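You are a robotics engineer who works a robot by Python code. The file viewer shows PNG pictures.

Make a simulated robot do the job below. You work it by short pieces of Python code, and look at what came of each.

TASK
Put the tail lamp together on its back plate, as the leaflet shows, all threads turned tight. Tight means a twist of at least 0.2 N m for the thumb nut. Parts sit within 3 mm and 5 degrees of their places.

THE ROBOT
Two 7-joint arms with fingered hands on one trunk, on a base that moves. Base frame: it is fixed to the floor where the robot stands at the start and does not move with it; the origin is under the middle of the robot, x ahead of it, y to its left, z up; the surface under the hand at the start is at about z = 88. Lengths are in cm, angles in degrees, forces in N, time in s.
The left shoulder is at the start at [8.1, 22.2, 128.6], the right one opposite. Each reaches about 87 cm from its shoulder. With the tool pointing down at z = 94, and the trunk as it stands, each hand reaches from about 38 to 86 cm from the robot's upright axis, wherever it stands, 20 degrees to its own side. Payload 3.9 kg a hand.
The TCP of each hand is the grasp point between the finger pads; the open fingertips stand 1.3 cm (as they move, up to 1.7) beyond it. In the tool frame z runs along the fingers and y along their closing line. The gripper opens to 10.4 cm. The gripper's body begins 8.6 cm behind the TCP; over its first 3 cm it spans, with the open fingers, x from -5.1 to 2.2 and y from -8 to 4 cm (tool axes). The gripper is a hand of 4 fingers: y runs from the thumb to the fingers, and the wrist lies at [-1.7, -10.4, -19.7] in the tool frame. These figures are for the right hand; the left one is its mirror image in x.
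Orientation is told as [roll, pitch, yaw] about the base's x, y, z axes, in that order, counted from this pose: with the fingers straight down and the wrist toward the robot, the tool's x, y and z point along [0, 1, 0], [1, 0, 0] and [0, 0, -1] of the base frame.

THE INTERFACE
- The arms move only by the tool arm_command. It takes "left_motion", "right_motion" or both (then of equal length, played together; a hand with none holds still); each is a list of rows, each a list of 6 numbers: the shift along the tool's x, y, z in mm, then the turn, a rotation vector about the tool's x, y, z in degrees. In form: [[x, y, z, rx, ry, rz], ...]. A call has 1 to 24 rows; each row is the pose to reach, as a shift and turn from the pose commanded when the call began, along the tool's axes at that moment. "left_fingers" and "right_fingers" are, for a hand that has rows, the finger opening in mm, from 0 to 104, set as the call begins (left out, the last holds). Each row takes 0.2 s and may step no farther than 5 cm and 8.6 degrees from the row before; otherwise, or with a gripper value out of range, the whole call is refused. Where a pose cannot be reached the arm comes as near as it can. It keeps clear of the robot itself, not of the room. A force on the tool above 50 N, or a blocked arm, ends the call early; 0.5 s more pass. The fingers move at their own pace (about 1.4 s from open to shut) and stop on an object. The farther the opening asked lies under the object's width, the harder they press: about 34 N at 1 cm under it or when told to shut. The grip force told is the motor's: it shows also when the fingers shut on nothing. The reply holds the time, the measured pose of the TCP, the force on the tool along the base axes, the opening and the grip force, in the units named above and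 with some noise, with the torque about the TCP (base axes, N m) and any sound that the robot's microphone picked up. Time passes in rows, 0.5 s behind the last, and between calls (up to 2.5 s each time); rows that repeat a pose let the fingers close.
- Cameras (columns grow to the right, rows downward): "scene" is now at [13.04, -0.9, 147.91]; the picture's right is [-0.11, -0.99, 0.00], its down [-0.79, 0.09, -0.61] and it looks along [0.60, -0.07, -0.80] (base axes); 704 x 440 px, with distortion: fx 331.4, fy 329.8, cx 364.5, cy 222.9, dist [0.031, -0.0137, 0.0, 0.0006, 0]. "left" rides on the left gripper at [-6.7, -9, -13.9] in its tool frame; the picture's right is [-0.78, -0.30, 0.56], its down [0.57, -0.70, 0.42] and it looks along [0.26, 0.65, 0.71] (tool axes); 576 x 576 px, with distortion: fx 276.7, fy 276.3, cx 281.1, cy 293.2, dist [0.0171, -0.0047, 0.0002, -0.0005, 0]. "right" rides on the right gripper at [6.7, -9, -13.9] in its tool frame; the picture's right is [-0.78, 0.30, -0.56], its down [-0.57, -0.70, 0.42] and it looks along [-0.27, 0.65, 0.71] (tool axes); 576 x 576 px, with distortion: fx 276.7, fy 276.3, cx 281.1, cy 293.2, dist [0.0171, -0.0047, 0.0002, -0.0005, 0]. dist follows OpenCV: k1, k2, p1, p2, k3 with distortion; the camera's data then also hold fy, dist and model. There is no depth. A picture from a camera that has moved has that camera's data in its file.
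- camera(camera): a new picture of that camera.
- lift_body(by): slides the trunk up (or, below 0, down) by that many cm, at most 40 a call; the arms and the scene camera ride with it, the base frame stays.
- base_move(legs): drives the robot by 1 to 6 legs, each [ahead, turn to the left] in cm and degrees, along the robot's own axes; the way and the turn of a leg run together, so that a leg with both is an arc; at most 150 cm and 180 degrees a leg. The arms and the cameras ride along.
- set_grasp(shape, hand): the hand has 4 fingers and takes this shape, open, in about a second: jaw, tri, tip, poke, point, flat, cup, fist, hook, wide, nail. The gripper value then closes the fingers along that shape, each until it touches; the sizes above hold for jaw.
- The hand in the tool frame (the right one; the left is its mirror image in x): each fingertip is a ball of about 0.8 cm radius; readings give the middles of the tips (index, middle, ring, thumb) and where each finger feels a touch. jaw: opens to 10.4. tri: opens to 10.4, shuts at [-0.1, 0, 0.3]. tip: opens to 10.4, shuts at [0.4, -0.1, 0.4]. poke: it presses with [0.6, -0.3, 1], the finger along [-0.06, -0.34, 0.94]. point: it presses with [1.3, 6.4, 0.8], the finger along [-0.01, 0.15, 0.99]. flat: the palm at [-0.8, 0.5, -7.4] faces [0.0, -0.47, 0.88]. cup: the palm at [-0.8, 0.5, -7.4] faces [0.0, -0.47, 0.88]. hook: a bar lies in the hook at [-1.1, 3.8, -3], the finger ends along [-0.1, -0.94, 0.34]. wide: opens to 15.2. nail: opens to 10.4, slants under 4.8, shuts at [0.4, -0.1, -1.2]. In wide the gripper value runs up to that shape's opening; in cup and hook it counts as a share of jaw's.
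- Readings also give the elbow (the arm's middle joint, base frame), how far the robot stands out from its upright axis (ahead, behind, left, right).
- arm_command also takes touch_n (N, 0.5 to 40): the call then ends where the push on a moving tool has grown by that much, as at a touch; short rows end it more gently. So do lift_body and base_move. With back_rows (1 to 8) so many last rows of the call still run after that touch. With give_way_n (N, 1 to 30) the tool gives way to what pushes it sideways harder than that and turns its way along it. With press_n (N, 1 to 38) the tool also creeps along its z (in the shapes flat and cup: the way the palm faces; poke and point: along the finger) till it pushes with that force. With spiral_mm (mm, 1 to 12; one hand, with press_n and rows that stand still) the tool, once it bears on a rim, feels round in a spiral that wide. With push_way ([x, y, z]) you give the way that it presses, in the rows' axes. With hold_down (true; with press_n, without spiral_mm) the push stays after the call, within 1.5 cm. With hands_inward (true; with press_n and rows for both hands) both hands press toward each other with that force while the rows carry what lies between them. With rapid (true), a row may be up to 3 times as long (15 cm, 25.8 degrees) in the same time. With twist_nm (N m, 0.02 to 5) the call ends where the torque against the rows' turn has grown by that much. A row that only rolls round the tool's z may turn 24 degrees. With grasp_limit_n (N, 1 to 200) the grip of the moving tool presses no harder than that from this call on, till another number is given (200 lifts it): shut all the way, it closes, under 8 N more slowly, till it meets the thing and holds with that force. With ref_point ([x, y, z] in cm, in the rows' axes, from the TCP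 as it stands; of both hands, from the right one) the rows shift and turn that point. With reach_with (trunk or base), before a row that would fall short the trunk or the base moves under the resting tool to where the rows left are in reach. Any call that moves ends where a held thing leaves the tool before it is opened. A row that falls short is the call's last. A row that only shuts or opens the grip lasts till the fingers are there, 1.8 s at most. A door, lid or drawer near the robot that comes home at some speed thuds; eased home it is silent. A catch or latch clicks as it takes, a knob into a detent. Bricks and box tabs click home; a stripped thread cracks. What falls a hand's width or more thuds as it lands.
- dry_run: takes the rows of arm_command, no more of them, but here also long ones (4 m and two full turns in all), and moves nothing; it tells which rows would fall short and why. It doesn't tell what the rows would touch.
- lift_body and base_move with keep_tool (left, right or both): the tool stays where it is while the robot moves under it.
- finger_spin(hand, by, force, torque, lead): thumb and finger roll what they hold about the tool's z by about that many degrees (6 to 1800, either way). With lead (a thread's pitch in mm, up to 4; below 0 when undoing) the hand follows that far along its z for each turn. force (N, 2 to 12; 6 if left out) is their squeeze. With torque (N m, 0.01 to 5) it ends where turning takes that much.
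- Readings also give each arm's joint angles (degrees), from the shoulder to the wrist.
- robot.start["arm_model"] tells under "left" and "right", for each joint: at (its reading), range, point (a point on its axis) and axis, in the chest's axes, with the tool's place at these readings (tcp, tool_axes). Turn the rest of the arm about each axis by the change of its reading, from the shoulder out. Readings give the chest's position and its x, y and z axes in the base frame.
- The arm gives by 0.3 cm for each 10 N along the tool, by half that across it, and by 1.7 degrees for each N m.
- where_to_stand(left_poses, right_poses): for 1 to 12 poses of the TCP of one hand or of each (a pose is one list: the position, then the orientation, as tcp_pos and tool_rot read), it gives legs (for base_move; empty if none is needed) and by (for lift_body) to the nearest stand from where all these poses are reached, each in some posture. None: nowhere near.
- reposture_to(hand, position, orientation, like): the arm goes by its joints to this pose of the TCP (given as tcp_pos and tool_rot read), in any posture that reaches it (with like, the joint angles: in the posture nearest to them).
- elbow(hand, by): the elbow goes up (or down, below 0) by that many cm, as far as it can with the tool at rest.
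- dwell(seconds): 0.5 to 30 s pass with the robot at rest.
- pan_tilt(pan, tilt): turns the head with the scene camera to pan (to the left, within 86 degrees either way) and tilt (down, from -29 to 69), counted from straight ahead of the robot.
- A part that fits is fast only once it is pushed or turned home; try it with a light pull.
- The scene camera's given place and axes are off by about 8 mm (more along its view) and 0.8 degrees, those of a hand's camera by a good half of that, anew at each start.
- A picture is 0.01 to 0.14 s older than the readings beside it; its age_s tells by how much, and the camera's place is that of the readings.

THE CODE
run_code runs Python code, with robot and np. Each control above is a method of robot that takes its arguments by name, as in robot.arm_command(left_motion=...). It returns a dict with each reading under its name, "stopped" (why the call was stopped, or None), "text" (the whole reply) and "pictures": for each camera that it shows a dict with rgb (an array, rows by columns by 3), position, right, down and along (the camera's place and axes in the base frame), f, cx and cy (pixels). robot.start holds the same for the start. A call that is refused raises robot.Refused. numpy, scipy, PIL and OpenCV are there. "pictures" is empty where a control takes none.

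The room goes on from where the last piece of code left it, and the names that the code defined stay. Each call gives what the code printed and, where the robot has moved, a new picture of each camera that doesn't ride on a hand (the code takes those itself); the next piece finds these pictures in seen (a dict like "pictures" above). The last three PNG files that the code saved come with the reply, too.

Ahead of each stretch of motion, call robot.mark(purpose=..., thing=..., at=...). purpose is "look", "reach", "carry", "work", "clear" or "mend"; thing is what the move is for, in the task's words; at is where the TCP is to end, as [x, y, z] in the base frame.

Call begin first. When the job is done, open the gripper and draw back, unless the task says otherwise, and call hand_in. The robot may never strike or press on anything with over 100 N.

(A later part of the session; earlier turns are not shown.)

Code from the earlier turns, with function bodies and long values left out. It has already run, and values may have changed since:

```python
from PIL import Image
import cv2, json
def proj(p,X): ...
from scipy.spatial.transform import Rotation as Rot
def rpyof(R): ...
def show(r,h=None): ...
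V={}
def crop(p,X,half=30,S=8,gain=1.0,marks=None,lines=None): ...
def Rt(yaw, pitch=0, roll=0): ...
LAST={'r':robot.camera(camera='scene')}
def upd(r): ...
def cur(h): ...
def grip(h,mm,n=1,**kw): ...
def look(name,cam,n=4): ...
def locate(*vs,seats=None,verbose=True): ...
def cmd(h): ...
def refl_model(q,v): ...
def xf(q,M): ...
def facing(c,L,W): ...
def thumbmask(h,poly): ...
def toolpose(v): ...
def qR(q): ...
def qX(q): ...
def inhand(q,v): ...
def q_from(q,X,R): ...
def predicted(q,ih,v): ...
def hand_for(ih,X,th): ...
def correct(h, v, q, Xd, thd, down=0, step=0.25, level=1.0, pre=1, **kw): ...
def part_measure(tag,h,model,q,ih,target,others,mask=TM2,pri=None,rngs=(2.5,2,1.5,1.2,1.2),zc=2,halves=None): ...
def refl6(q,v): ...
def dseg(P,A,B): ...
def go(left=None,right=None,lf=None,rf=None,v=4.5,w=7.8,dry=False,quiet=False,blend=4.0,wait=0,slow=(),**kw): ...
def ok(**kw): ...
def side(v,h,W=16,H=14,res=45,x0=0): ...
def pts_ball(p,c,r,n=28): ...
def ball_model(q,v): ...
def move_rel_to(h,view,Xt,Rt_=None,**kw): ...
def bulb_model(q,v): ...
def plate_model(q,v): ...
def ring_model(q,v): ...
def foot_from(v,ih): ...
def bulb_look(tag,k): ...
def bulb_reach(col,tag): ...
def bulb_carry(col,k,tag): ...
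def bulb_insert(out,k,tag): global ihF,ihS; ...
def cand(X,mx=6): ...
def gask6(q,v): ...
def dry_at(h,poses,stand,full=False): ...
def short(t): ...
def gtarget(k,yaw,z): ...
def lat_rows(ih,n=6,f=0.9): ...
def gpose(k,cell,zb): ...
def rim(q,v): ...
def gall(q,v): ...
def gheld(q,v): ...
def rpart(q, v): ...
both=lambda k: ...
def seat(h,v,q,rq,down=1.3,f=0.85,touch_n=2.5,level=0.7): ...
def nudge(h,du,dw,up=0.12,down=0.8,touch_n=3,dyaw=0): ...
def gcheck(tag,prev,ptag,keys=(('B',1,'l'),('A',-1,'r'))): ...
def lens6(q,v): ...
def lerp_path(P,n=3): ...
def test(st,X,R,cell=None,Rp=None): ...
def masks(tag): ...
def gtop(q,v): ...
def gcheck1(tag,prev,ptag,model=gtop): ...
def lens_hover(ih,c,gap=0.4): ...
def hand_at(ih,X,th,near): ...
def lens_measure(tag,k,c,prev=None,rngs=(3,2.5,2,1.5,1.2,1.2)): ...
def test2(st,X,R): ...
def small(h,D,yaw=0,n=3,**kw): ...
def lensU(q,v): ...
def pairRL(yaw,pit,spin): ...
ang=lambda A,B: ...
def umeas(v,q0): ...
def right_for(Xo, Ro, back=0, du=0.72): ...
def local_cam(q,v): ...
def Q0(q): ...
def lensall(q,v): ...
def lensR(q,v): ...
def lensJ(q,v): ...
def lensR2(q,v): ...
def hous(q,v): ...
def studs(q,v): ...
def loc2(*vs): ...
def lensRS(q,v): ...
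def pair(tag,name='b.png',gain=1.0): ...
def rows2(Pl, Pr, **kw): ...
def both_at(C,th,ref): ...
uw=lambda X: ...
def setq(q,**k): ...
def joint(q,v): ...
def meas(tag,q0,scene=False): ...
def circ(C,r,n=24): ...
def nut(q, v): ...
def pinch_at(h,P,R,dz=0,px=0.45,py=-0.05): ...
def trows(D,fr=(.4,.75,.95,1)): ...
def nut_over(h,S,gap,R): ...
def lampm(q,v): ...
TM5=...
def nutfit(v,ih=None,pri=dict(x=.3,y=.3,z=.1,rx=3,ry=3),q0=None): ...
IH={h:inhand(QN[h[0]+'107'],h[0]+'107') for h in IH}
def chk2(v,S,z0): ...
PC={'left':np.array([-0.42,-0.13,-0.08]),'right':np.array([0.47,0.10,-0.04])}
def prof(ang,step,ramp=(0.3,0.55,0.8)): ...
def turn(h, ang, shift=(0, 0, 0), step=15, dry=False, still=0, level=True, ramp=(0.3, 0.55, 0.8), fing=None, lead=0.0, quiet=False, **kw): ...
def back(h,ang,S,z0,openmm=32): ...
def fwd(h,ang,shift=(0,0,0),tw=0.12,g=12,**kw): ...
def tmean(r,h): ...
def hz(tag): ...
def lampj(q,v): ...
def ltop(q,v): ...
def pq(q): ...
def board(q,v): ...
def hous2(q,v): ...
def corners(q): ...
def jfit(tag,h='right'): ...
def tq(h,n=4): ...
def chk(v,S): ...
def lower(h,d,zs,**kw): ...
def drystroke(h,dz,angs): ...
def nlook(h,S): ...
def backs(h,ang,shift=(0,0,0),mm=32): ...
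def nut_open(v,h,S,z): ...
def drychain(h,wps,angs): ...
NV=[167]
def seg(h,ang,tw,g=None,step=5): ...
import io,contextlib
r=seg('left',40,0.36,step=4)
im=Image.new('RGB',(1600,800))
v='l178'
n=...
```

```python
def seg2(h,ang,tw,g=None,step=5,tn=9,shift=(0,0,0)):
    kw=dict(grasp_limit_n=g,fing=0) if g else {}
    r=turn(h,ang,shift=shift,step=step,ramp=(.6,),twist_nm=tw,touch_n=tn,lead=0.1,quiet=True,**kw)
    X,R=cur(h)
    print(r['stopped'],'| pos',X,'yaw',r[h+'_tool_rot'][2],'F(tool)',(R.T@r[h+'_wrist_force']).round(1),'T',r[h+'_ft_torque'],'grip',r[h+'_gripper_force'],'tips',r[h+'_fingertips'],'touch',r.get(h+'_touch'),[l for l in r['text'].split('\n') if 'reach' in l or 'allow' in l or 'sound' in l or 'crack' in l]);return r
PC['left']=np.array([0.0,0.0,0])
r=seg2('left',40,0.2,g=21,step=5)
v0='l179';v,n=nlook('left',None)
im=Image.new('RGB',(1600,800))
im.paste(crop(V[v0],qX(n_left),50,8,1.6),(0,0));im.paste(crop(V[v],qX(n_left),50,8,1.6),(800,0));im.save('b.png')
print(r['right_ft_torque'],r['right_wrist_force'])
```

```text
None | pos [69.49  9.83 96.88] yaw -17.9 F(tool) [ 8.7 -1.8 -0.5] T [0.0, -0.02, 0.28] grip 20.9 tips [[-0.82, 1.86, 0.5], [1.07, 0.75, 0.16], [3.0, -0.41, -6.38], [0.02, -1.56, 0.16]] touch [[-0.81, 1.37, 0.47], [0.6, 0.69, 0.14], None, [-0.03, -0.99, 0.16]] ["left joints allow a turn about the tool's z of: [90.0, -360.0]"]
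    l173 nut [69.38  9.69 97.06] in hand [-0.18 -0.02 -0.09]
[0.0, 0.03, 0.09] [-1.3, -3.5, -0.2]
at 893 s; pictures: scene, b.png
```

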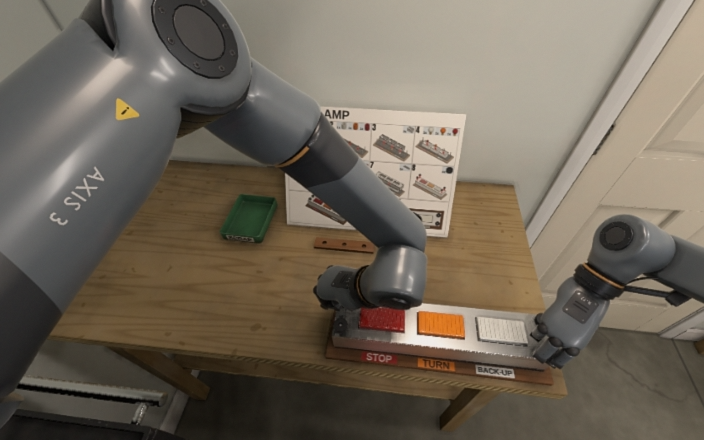

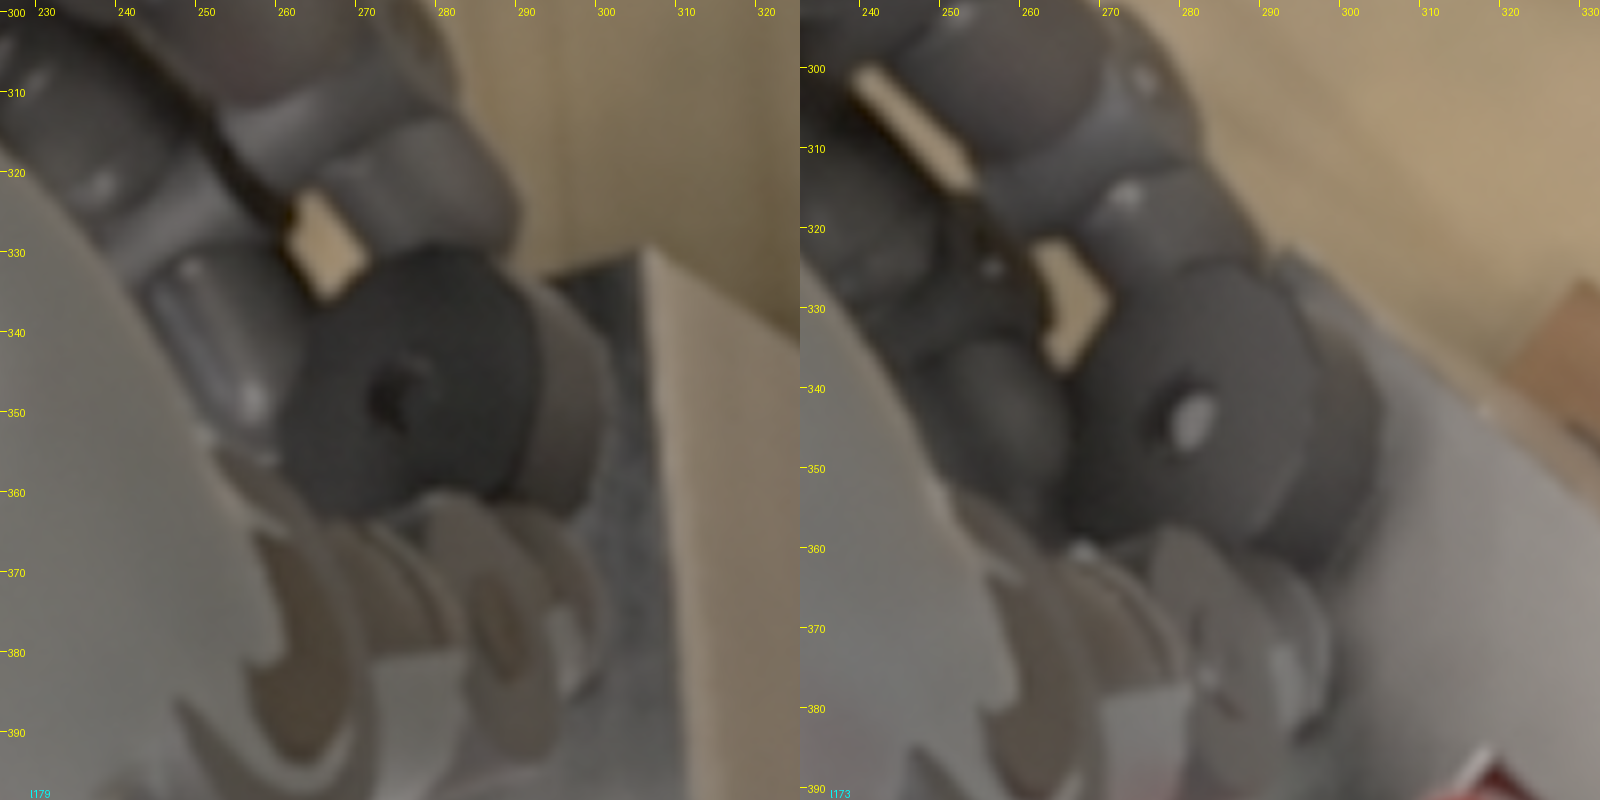

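```python
ks=[k for k in V if V[k]['rgb'].shape[1]==704]
print(ks[-6:])
look('s179','scene')
a=V[ks[-1]];b=V['s179']
print(a['position'],b['position'],a['along'],b['along'])
def shiftat(a,b,u,v,hw=16,hh=10):
    A=cv2.cvtColor(np.asarray(a['rgb'],np.uint8),cv2.COLOR_RGB2GRAY).astype(np.float32);B=cv2.cvtColor(np.asarray(b['rgb'],np.uint8),cv2.COLOR_RGB2GRAY).astype(np.float32)
    T=A[v-hh:v+hh,u-hw:u+hw];S=B[v-hh-8:v+hh+8,u-hw-8:u+hw+8]
    T=cv2.resize(T,None,fx=8,fy=8,interpolation=cv2.INTER_CUBIC);S=cv2.resize(S,None,fx=8,fy=8,interpolation=cv2.INTER_CUBIC)
    m=cv2.matchTemplate(S,T,cv2.TM_CCOEFF_NORMED);_,mx,_,l=cv2.minMaxLoc(m);return (np.array(l)/8-8).round(2),round(mx,2)
for nm,(u,v) in dict(stop=(378,358),turn=(436,365),back=(495,372),tray=(240,236),leaf=(430,150),corner=(513,188),tabc=(420,390)).items():
    print(nm,shiftat(a,b,u,v))
print(cur('left')[0],cmd('left')[0].round(2))
im=Image.new('RGB',(1408,880))
for i,p in enumerate((a,b)):
    im.paste(Image.fromarray(np.asarray(p['rgb'],np.uint8)).crop((280,280,632,390)).resize((1408,440),Image.LANCZOS),(0,440*i))
im.save('b.png')
```

```text
['s132', 's133', 's134', 's135', 's160', 's161']
[ 60.16  37.71 154.74] [ 60.04  37.89 156.35] [ 0.12 -0.63 -0.77] [ 0.12 -0.63 -0.77]
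stop (array([-0.38,  2.25]), 0.93)
turn (array([-1.5 ,  2.12]), 0.96)
back (array([-2.75,  2.  ]), 0.97)
tray (array([2.25, 3.75]), 0.84)
leaf (array([-1.25,  5.38]), 0.99)
corner (array([-2.12,  3.88]), 0.99)
tabc (array([-1.38,  1.  ]), 0.98)
[69.49  9.83 96.88] [69.48  9.37 96.93]
at 893 s; pictures: scene, b.png
```

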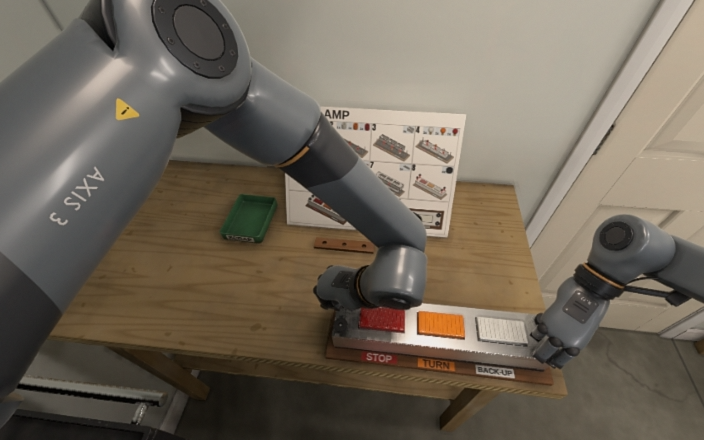

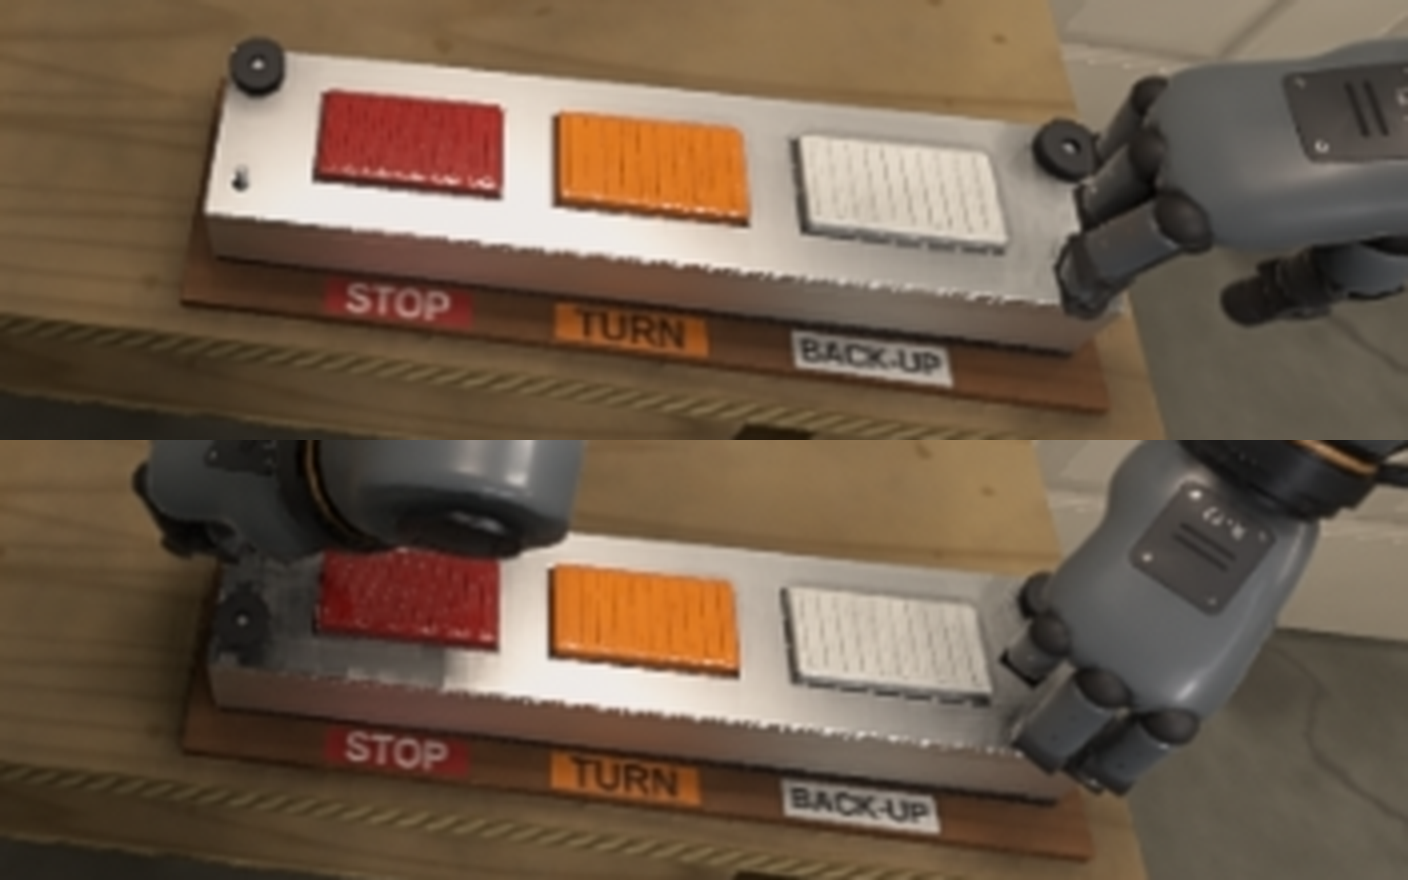

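```python
def reset_rows(h,Xt,yaw,n=None,lead=1,step=12):
    X,R=cmd(h);Rn=Rt(yaw);rv=Rot.from_matrix(R.T@Rn).as_rotvec();d=R.T@(np.array(Xt,float)-X)
    n=n or max(2,int(np.ceil(np.degrees(np.linalg.norm(rv))/step))+1)
    s=np.linspace(0,1,n+1)[1:];s=0.5*s+0.5*(3*s*s-2*s**3)
    rows=[[0]*6]*lead
    for i,f in enumerate(s):
        g=min(1,(i+1)/2)
        tilt=Rot.from_rotvec(np.cross([0,0,1.0],R.T@[0,0,-1.0])*g)
        az=(Rot.from_rotvec(np.cross([0,0,1.0],R.T@[0,0,-1.0])).inv()*Rot.from_rotvec(rv)).as_rotvec()[2]
        rows.append(np.r_[10*d*g,np.degrees((tilt*Rot.from_rotvec([0,0,az*f])).as_rotvec())].round(3).tolist())
    return rows
rows=reset_rows('left',[69.54,9.15,96.95],45)
print(np.array(rows))
print(robot.dry_run(left_motion=rows)['text'][:200])
```

```text
[[  0.     0.     0.     0.     0.     0.  ]
 [ -0.95   0.62  -0.12   0.01   0.    -6.27]
 [ -1.89   1.24  -0.25   0.02   0.01 -15.3 ]
 [ -1.89   1.24  -0.25   0.02   0.01 -25.98]
 [ -1.89   1.24  -0.25   0.02   0.01 -37.23]
 [ -1.89   1.24  -0.25   0.02   0.02 -47.91]
 [ -1.89   1.24  -0.25   0.02   0.02 -56.94]
 [ -1.89   1.24  -0.25   0.02   0.02 -63.21]]
every row is in reach
left fingertips at the last pose, as now bent (base frame): [[71.5, 9.9, 96.4], [69.3, 10.4, 96.7], [67.1, 11.0, 103.3], [68.5, 8.1, 96.7]]
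at 893 s; pictures: scene
```

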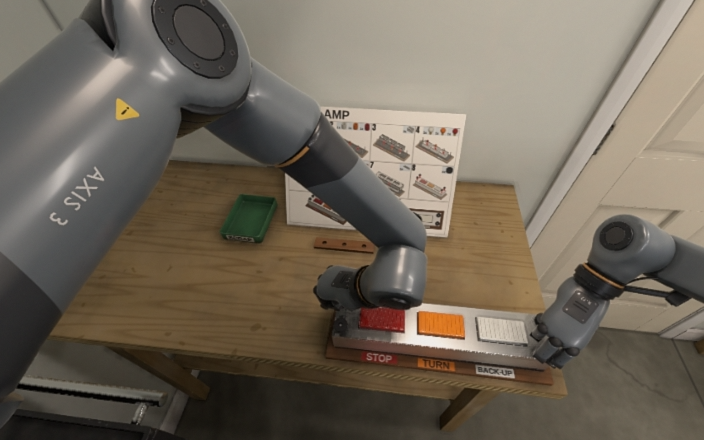

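```python
r=upd(robot.arm_command(left_motion=rows,left_fingers=33));show(r,'left');print(r['left_fingertips'])
PC['left']=np.array([0.15,0.0,0])
v,n=nlook('left',None)
im=Image.new('RGB',(1600,800))
im.paste(crop(V['l177'],qX(n_left),50,8,1.6),(0,0));im.paste(crop(V[v],qX(n_left),50,8,1.6),(800,0));im.save('b.png')
print(r['right_ft_torque'],r['right_wrist_force'],r['right_fingertips'])
```

```text
{'clock': 897.5, 'stopped': None, 'robot x, y, heading': [58.31, 52.64, -85.8], 'chest position': [58.38, 52.49, 137.61]}
left pos [69.62  9.09 96.94] rot [ 0.  -0.1 45.2] F [-0.4 -0.5  0.3] T [ 0.01 -0.03  0.03] gap 3.39 grip 0.0 q [  93.5   21.2 -124.4   71.4  -59.2   81.5    3.7]
  > right_touch: [[0.51, 1.22, 0.36], [-0.79, 0.95, 0.38], -, [0.03, -1.32, 0.31]]
  > left joints allow a turn about the tool's z of: [150.0, -310.0]
  > stops so far: 2, the hardest at 60 N
[[-0.93, 2.5, 0.36], [1.07, 2.4, 0.44], [3.0, -0.7, -5.41], [0.07, -2.47, 0.17]]
    l174 nut [69.41  9.18 97.06] in hand [ 0.18  0.01 -0.15]
[-0.05, -0.02, 0.0] [-1.7, -0.4, 0.6] [[0.76, 1.56, 0.38], [-1.08, 1.39, 0.42], [-3.01, -0.51, -6.44], [0.01, -1.77, 0.26]]
at 898 s; pictures: scene, b.png
```

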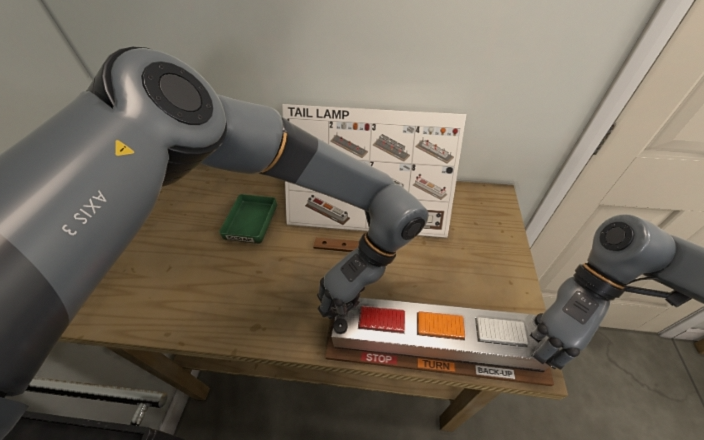

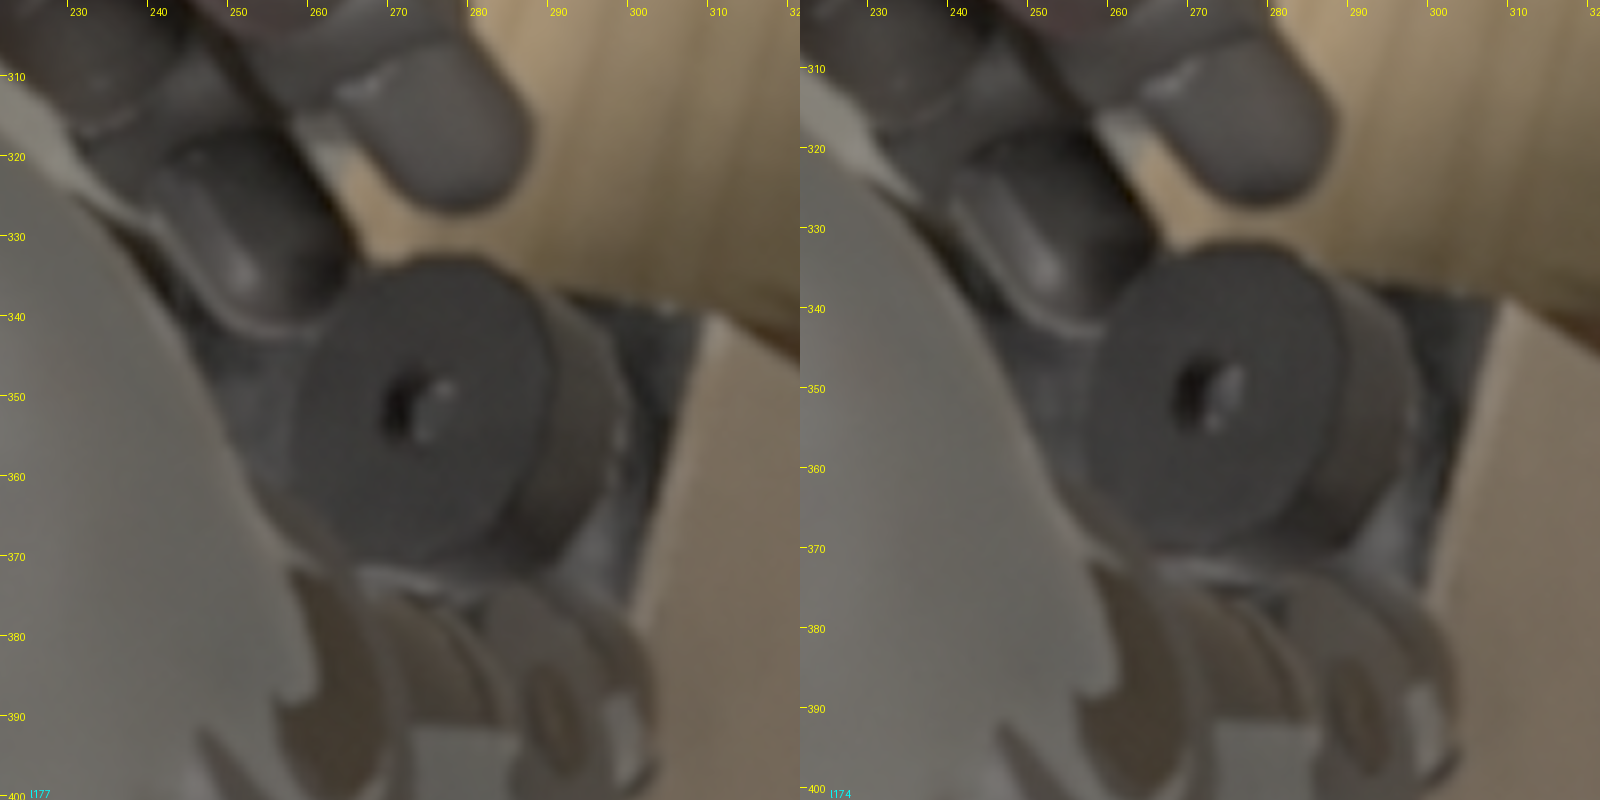

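```python
from scipy.ndimage import map_coordinates, gaussian_filter
def nfit(v,c0):
    h=V[v]['cam']
    with contextlib.redirect_stdout(io.StringIO()):
        return nutfit(v,ih=(np.array(c0,float),IH[h][1]),pri=dict(x=.2,y=.2,z=.15,rx=1,ry=1))
def unwarp(v,C,half=1.8,N=360,dz=0,gain=1.8):
    g=np.linspace(-half,half,N);xx,yy=np.meshgrid(g,-g);P=np.c_[xx.ravel()+C[0],yy.ravel()+C[1],np.full(N*N,C[2]+dz)]
    uv=proj(V[v],P);I=np.asarray(V[v]['rgb'],float)
    o=np.stack([map_coordinates(I[...,k],[uv[:,1],uv[:,0]],order=3) for k in range(3)],-1).reshape(N,N,3)
    return (255*np.clip((o-15)/130,0,1)**(1/1.2)).astype(np.uint8)
def polyang(v,C,r=1.3,dz=0,rng=None,nn=12):
    # radial edge position against azimuth; 12th harmonic
    A=np.radians(np.arange(0,360,2.0));rs=np.linspace(r-.2,r+.2,41);I=np.asarray(V[v]['rgb'],float).mean(2);out=[]
    for a in A:
        P=np.c_[C[0]+rs*np.cos(a),C[1]+rs*np.sin(a),np.full(len(rs),C[2]+dz)];uv=proj(V[v],P)
        pr=map_coordinates(I,[uv[:,1],uv[:,0]],order=3);d=np.abs(np.gradient(gaussian_filter(pr,1.5)));k=d.argmax()
        w=np.clip(d-0.6*d[k],0,None);w[np.abs(np.arange(41)-k)>8]=0
        out.append((np.degrees(a),(w*rs).sum()/max(w.sum(),1e-9),d[k]))
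    return np.array(out)
vs=[('l177',(.18,0,0)),('l178',(.18,0,0)),('l179',(0,0.05,0)),('l173',(-.25,0,0)),('l174',(.18,0,0))]
im=Image.new('RGB',(1800,360));CN={}
for i,(v,c) in enumerate(vs):
    CN[v]=qX(nfit(v,c));im.paste(Image.fromarray(unwarp(v,CN[v])),(360*i,0))
im.save('b.png')
import matplotlib;matplotlib.use('Agg');import matplotlib.pyplot as plt
f,ax=plt.subplots(5,1,figsize=(16,10))
for i,(v,c) in enumerate(vs):
    o=polyang(v,CN[v]);ax[i].scatter(o[:,0],o[:,1],s=o[:,2]*25);ax[i].set_xticks(range(0,361,30));ax[i].grid();ax[i].set_ylim(1.15,1.45);ax[i].set_ylabel(v)
plt.tight_layout();plt.savefig('c.png',dpi=90)
```

```text
Traceback (most recent call last):
  File "code268", line 25, in <module>
    import matplotlib;matplotlib.use('Agg');import matplotlib.pyplot as plt
    ^^^^^^^^^^^^^^^^^
ModuleNotFoundError: No module named 'matplotlib'
at 898 s; pictures: b.png
```

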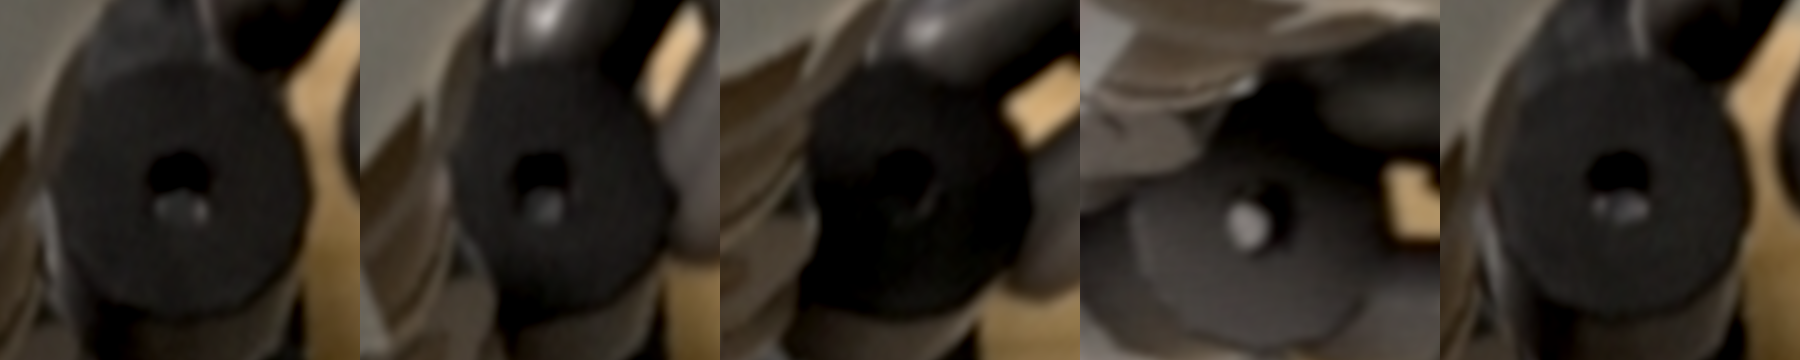

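```python
def phase(v,C,a0,a1,dz=0,nn=12):
    o=polyang(v,C,dz=dz);a=(o[:,0]-a0)%360;m=a<=(a1-a0)%360;o=o[m];t=np.radians(a[m]+a0)
    w=np.sqrt(np.clip(o[:,2],0,1.0))
    for it in range(5):
        M=np.c_[np.ones(len(t)),np.cos(t),np.sin(t),np.cos(nn*t),np.sin(nn*t)]
        c=np.linalg.lstsq(M*w[:,None],o[:,1]*w,rcond=None)[0];res=o[:,1]-M@c;w=np.sqrt(np.clip(o[:,2],0,1.0))/np.sqrt(1+(res/0.015)**2)
    return round(np.degrees(np.arctan2(c[4],c[3]))/nn%(360/nn),1),round(np.hypot(c[3],c[4]),3),round(np.median(np.abs(res)),3)
for v,rg in [('l177',(250,30)),('l178',(270,340)),('l179',(255,325)),('l173',(195,300)),('l174',(250,30))]:
    print(v,phase(v,CN[v],*rg),'bottom',phase(v,CN[v],*( (rg[0]+15,rg[0]+95) if v!='l173' else (200,280)),dz=-1.16))
```

```text
l177 (np.float64(22.3), np.float64(0.018), np.float64(0.02)) bottom (np.float64(25.5), np.float64(0.02), np.float64(0.006))
l178 (np.float64(26.7), np.float64(0.012), np.float64(0.003)) bottom (np.float64(28.2), np.float64(0.017), np.float64(0.004))
l179 (np.float64(25.3), np.float64(0.013), np.float64(0.002)) bottom (np.float64(24.3), np.float64(0.02), np.float64(0.005))
l173 (np.float64(6.3), np.float64(0.042), np.float64(0.069)) bottom (np.float64(20.0), np.float64(0.036), np.float64(0.033))
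l174 (np.float64(19.6), np.float64(0.017), np.float64(0.015)) bottom (np.float64(27.1), np.float64(0.018), np.float64(0.006))
at 898 s; pictures: none, as the robot has not moved
```

```python
r=grip('left',13,grasp_limit_n=30)
X,R=cur('left');print('F tool',(R.T@r['left_wrist_force']).round(1))
v,n=nlook('left',None)
im=Image.new('RGB',(1600,800))
im.paste(crop(V['l178'],qX(n_left),50,8,1.6),(0,0));im.paste(crop(V[v],qX(n_left),50,8,1.6),(800,0));im.save('b.png')
```

```text
{'clock': 898.6, 'stopped': None, 'robot x, y, heading': [58.31, 52.64, -85.8], 'chest position': [58.35, 52.45, 137.61]}
left pos [69.38  9.01 96.87] rot [ 0.2 -0.2 44.9] F [-1.1 -2.1  0.3] T [ 0.03  0.   -0.01] gap 1.88 grip 19.7 q [  93.5   21.2 -124.4   71.3  -59.3   81.4    3.5]
  > left_mean force: [-0.6, -0.9, 0.1]
  > left_touch: [[-0.6, 1.21, 0.37], [1.01, 1.15, 0.3], -, [0.18, -1.13, 0.31]]
  > right_mean force: [-1.6, -0.72, 0.18]
  > right_touch: [[0.6, 1.17, 0.43], [-0.76, 0.98, 0.37], -, [0.0, -1.32, 0.4]]
  > left joints allow a turn about the tool's z of: [150.0, -310.0]
  > stops so far: 2, the hardest at 60 N
tips [[-0.82, 1.7, 0.33], [1.12, 1.68, 0.26], [2.97, -0.75, -5.74], [-0.07, -1.71, 0.29]]
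F tool [-0.7 -2.3 -0.3]
    l175 nut [69.51  9.16 97.03] in hand [ 0.22  0.12 -0.2 ]
at 899 s; pictures: scene, b.png
```

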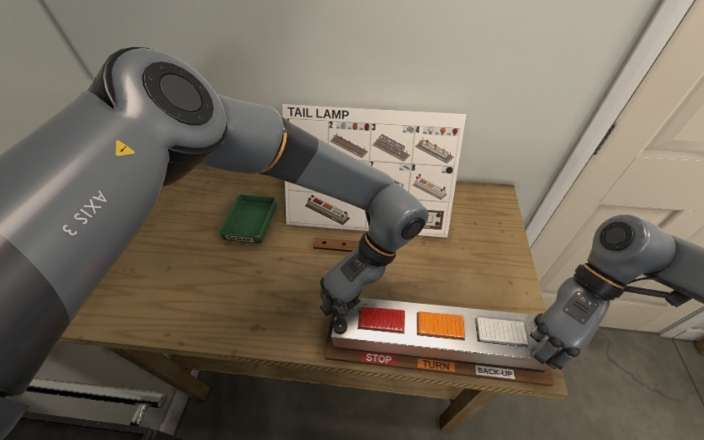

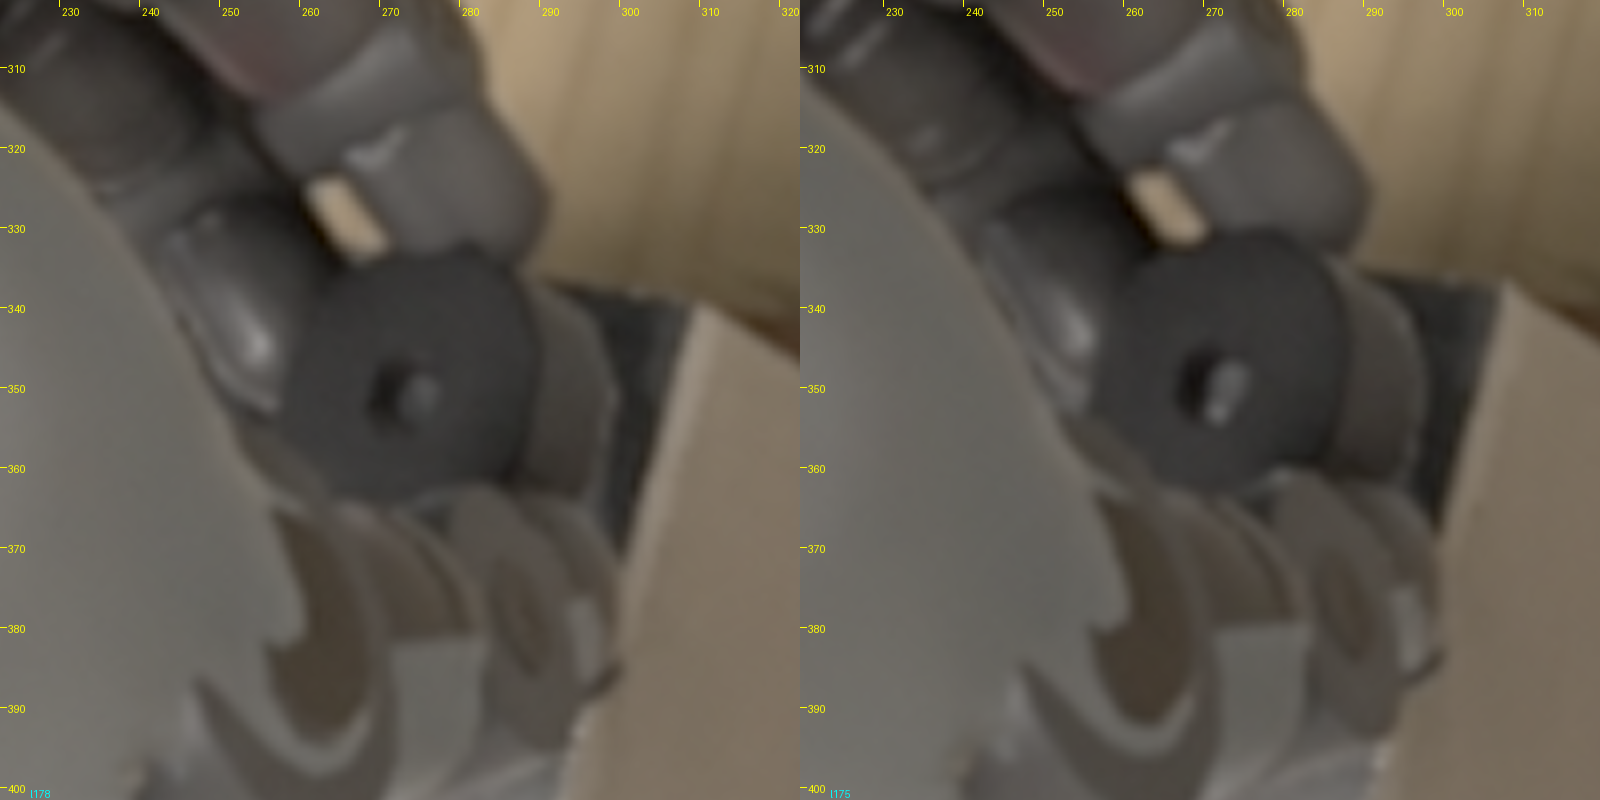

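```python
def seg3(h,ang,tw,op=None,g=None,step=5,tn=12,shift=(0,0,0)):
    kw={}
    if op is not None: kw['fing']=op
    if g: kw['grasp_limit_n']=g
    r=turn(h,ang,shift=shift,step=step,ramp=(.6,),twist_nm=tw,touch_n=tn,lead=0.0,quiet=True,**kw)
    X,R=cur(h)
    print(r['stopped'],'| pos',X,'yaw',r[h+'_tool_rot'][2],'F(tool)',(R.T@r[h+'_wrist_force']).round(1),'T',r[h+'_ft_torque'],'grip',r[h+'_gripper_force'],'gap',r[h+'_finger_gap'],'tips',r[h+'_fingertips'],'touch',r.get(h+'_touch'),[l for l in r['text'].split('\n') if 'reach' in l or 'allow' in l or 'sound' in l or 'crack' in l]);return r
def nphase(h,c=None,prev=None):
    v=h[0]+'p'+str(NV[0]);NV[0]+=1;look(v,h);V[v]['mask']=thumbmask(h,TM5)
    n=nfit(v,c if c is not None else (PC[h][0],0.2 if h=='right' else 0,0));CN[v]=qX(n);C=CN[v]
    d=np.array(V[v]['position'])-C;az=np.degrees(np.arctan2(d[1],d[0]))
    print(v,'nut',C.round(2),'in hand',inhand(n,v)[0].round(2),'cam az',round(az),'phase bottom',phase(v,C,az-25,az+75,dz=-1.16) if h=='left' else phase(v,C,az-75,az+25,dz=-1.16),'top',phase(v,C,az+5,az+75) if h=='left' else phase(v,C,az-75,az-5))
    if prev:
        im=Image.new('RGB',(1600,800));im.paste(crop(V[prev],CN[prev],50,8,1.6),(0,0));im.paste(crop(V[v],C,50,8,1.6),(800,0));im.save('b.png')
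    return v
CN['l175']=qX(nfit('l175',(.2,0,0)))
PC['left']=np.array([0.17,0.03,0])
r=seg3('left',28,0.45,op=10,step=5)
vl=nphase('left',prev='l175')
```

```text
None | pos [69.24  9.23 96.96] yaw 17.6 F(tool) [ 5.  -1.8  0.4] T [-0.01, 0.03, 0.26] grip 19.8 gap 1.58 tips [[-0.84, 1.85, 0.35], [1.03, 1.36, 0.3], [2.98, -0.5, -6.56], [-0.08, -1.61, 0.25]] touch [[-0.55, 1.53, 0.44], [0.82, 1.06, 0.35], None, [-0.1, -1.04, 0.3]] ["left joints allow a turn about the tool's z of: [120.0, -340.0]"]
lp176 nut [69.47  9.29 96.97] in hand [ 0.04  0.22 -0.02] cam az -124 phase bottom (np.float64(25.2), np.float64(0.032), np.float64(0.012)) top (np.float64(25.8), np.float64(0.016), np.float64(0.004))
at 901 s; pictures: scene, b.png
```

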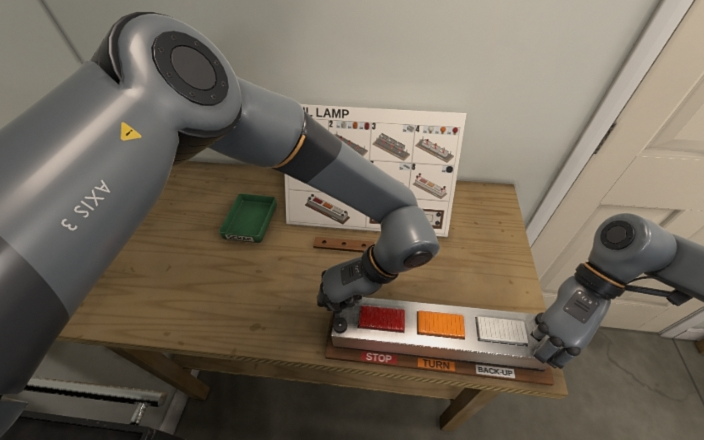

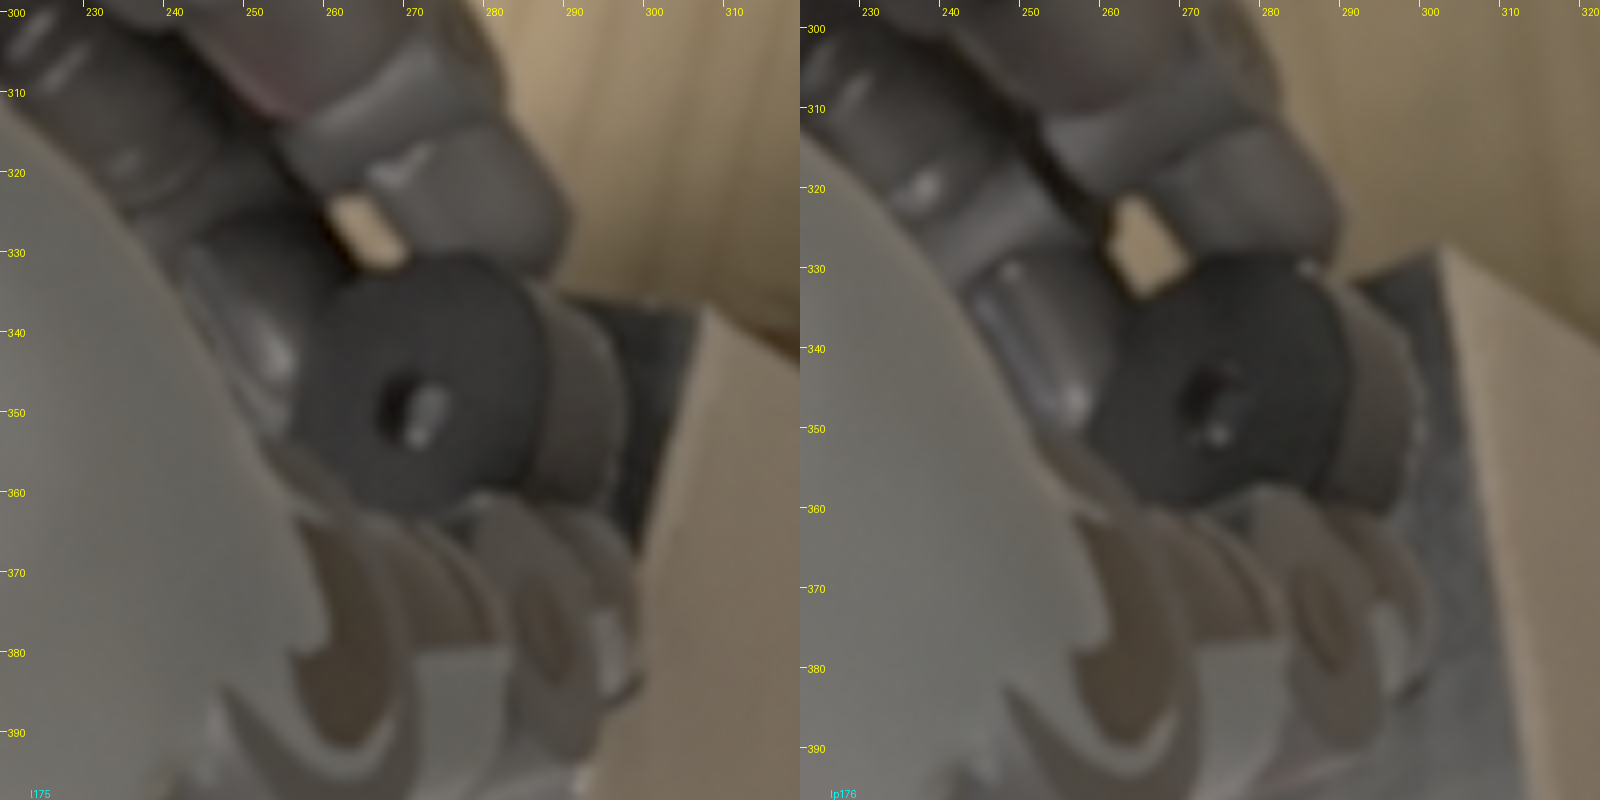

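```python
robot.mark(purpose='clear',thing='thumb nut (left far)',at=[69.5,9.2,100.0])
rows=[[0]*6]+[[0,0,-z,0,0,0] for z in (4,12,21,28,31)]
r=upd(robot.arm_command(left_motion=rows,left_fingers=33));show(r)
CN['r178']=qX(nfit('r178',(-.12,.2,0.1)));CN['r177']=qX(nfit('r177',(-.12,.2,0.1)))
for v in ('r177','r178'):
    C=CN[v];d=np.array(V[v]['position'])-C;az=np.degrees(np.arctan2(d[1],d[0]))
    print(v,round(az),phase(v,C,az-75,az+25,dz=-1.16),phase(v,C,az-75,az-5))
vr=nphase('right',prev='r178')
```

```text
{'clock': 905.5, 'stopped': None, 'robot x, y, heading': [58.31, 52.64, -85.8], 'chest position': [58.18, 52.41, 137.3]}
left pos [69.45  9.22 99.97] rot [ 0.3  0.2 17.1] F [0.8 0.5 0.2] T [-0.02  0.   -0.01] gap 3.06 grip 0.1 q [ 103.1   21.5 -125.4   83.7  -69.8   78.9   -9.3]
right pos [31.87 12.01 97.02] rot [ 0.1 -0.1 55. ] F [-2.4 -2.9  4.6] T [-0.05  0.02  0.02] gap 1.43 grip 18.3 q [ 30.9  72.9 -57.5  87.2 -71.   84.3  50.8]
  > right_touch: [[0.64, 1.1, 0.31], [-1.0, 0.89, 0.3], -, [0.09, -1.19, 0.15]]
  > left joints allow a turn about the tool's z of: [130.0, -330.0]
  > stops so far: 2, the hardest at 60 N
r177 -161 (np.float64(21.0), np.float64(0.012), np.float64(0.009)) (np.float64(20.4), np.float64(0.026), np.float64(0.024))
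r178 -161 (np.float64(11.6), np.float64(0.005), np.float64(0.018)) (np.float64(18.5), np.float64(0.028), np.float64(0.034))
rp177 nut [32.17 11.78 96.97] in hand [-0.05  0.32  0.08] cam az -160 phase bottom (np.float64(21.2), np.float64(0.026), np.float64(0.026)) top (np.float64(16.5), np.float64(0.023), np.float64(0.014))
at 906 s; pictures: scene, b.png
```

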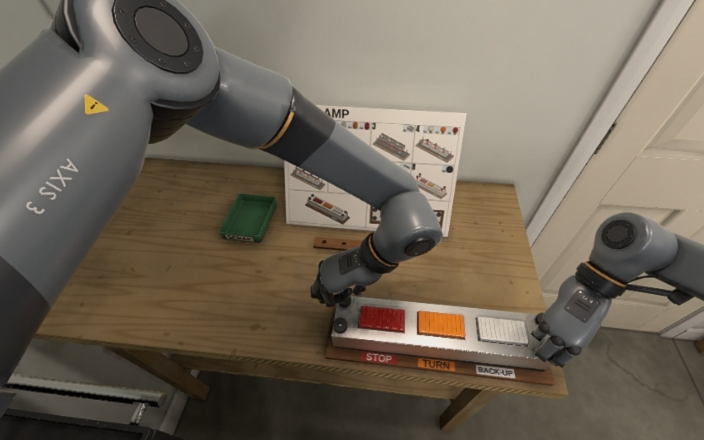

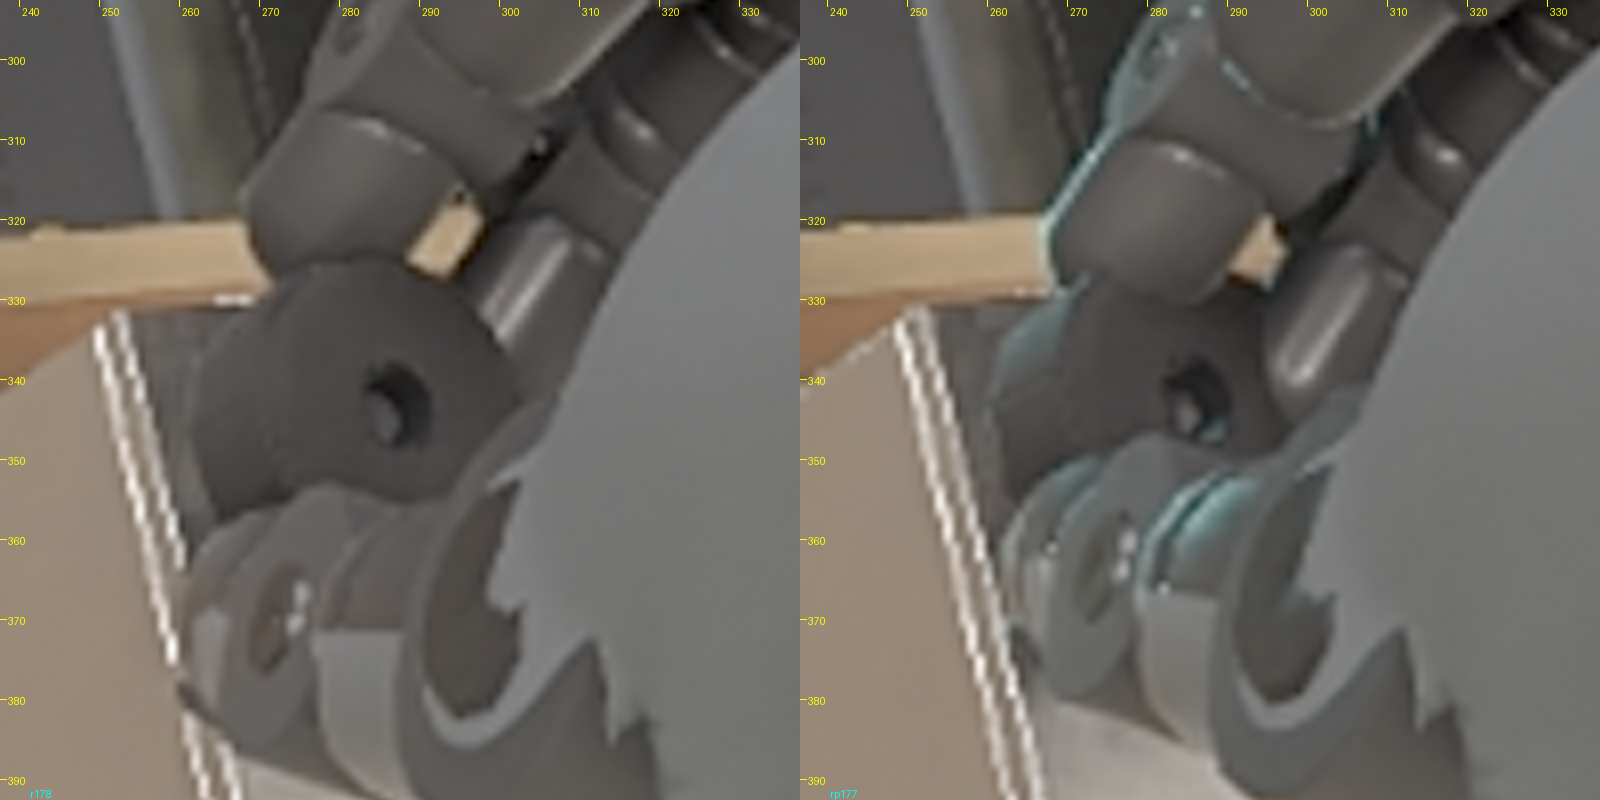

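```python
robot.mark(purpose='work',thing='thumb nut (right near): tighten',at=[32.12,11.98,96.86])
X,R=cmd('right');print(X)
d=R.T@(np.array([32.12,11.98,96.86])-X)
rows=[[0]*6]+[np.r_[10*d,0,0,0].round(3).tolist()]
r=upd(robot.arm_command(right_motion=rows,right_fingers=32));show(r,'right');print(r['right_fingertips'])
PC['right']=np.array([0.0,0.0,0])
vr=nphase('right',prev='r177')
```

```text
[32.05 12.02 96.88]
{'clock': 908.0, 'stopped': None, 'robot x, y, heading': [58.31, 52.64, -85.8], 'chest position': [58.38, 52.58, 137.33]}
right pos [32.08 12.06 96.92] rot [ 0.1 -0.2 55. ] F [-0.2 -1.1 -0.5] T [ 0.02 -0.02  0.  ] gap 3.13 grip 0.1 q [ 30.9  72.7 -57.6  87.1 -71.   84.2  50.9]
  > right joints allow a turn about the tool's z of: [100.0, -240.0]
  > stops so far: 2, the hardest at 60 N
[[0.92, 2.46, 0.46], [-1.11, 2.38, 0.4], [-2.97, -0.69, -5.41], [0.06, -2.55, 0.32]]
rp178 nut [32.15 11.97 96.97] in hand [0.02 0.21 0.01] cam az -160 phase bottom (np.float64(18.7), np.float64(0.025), np.float64(0.015)) top (np.float64(25.1), np.float64(0.049), np.float64(0.03))
at 908 s; pictures: scene, b.png
```

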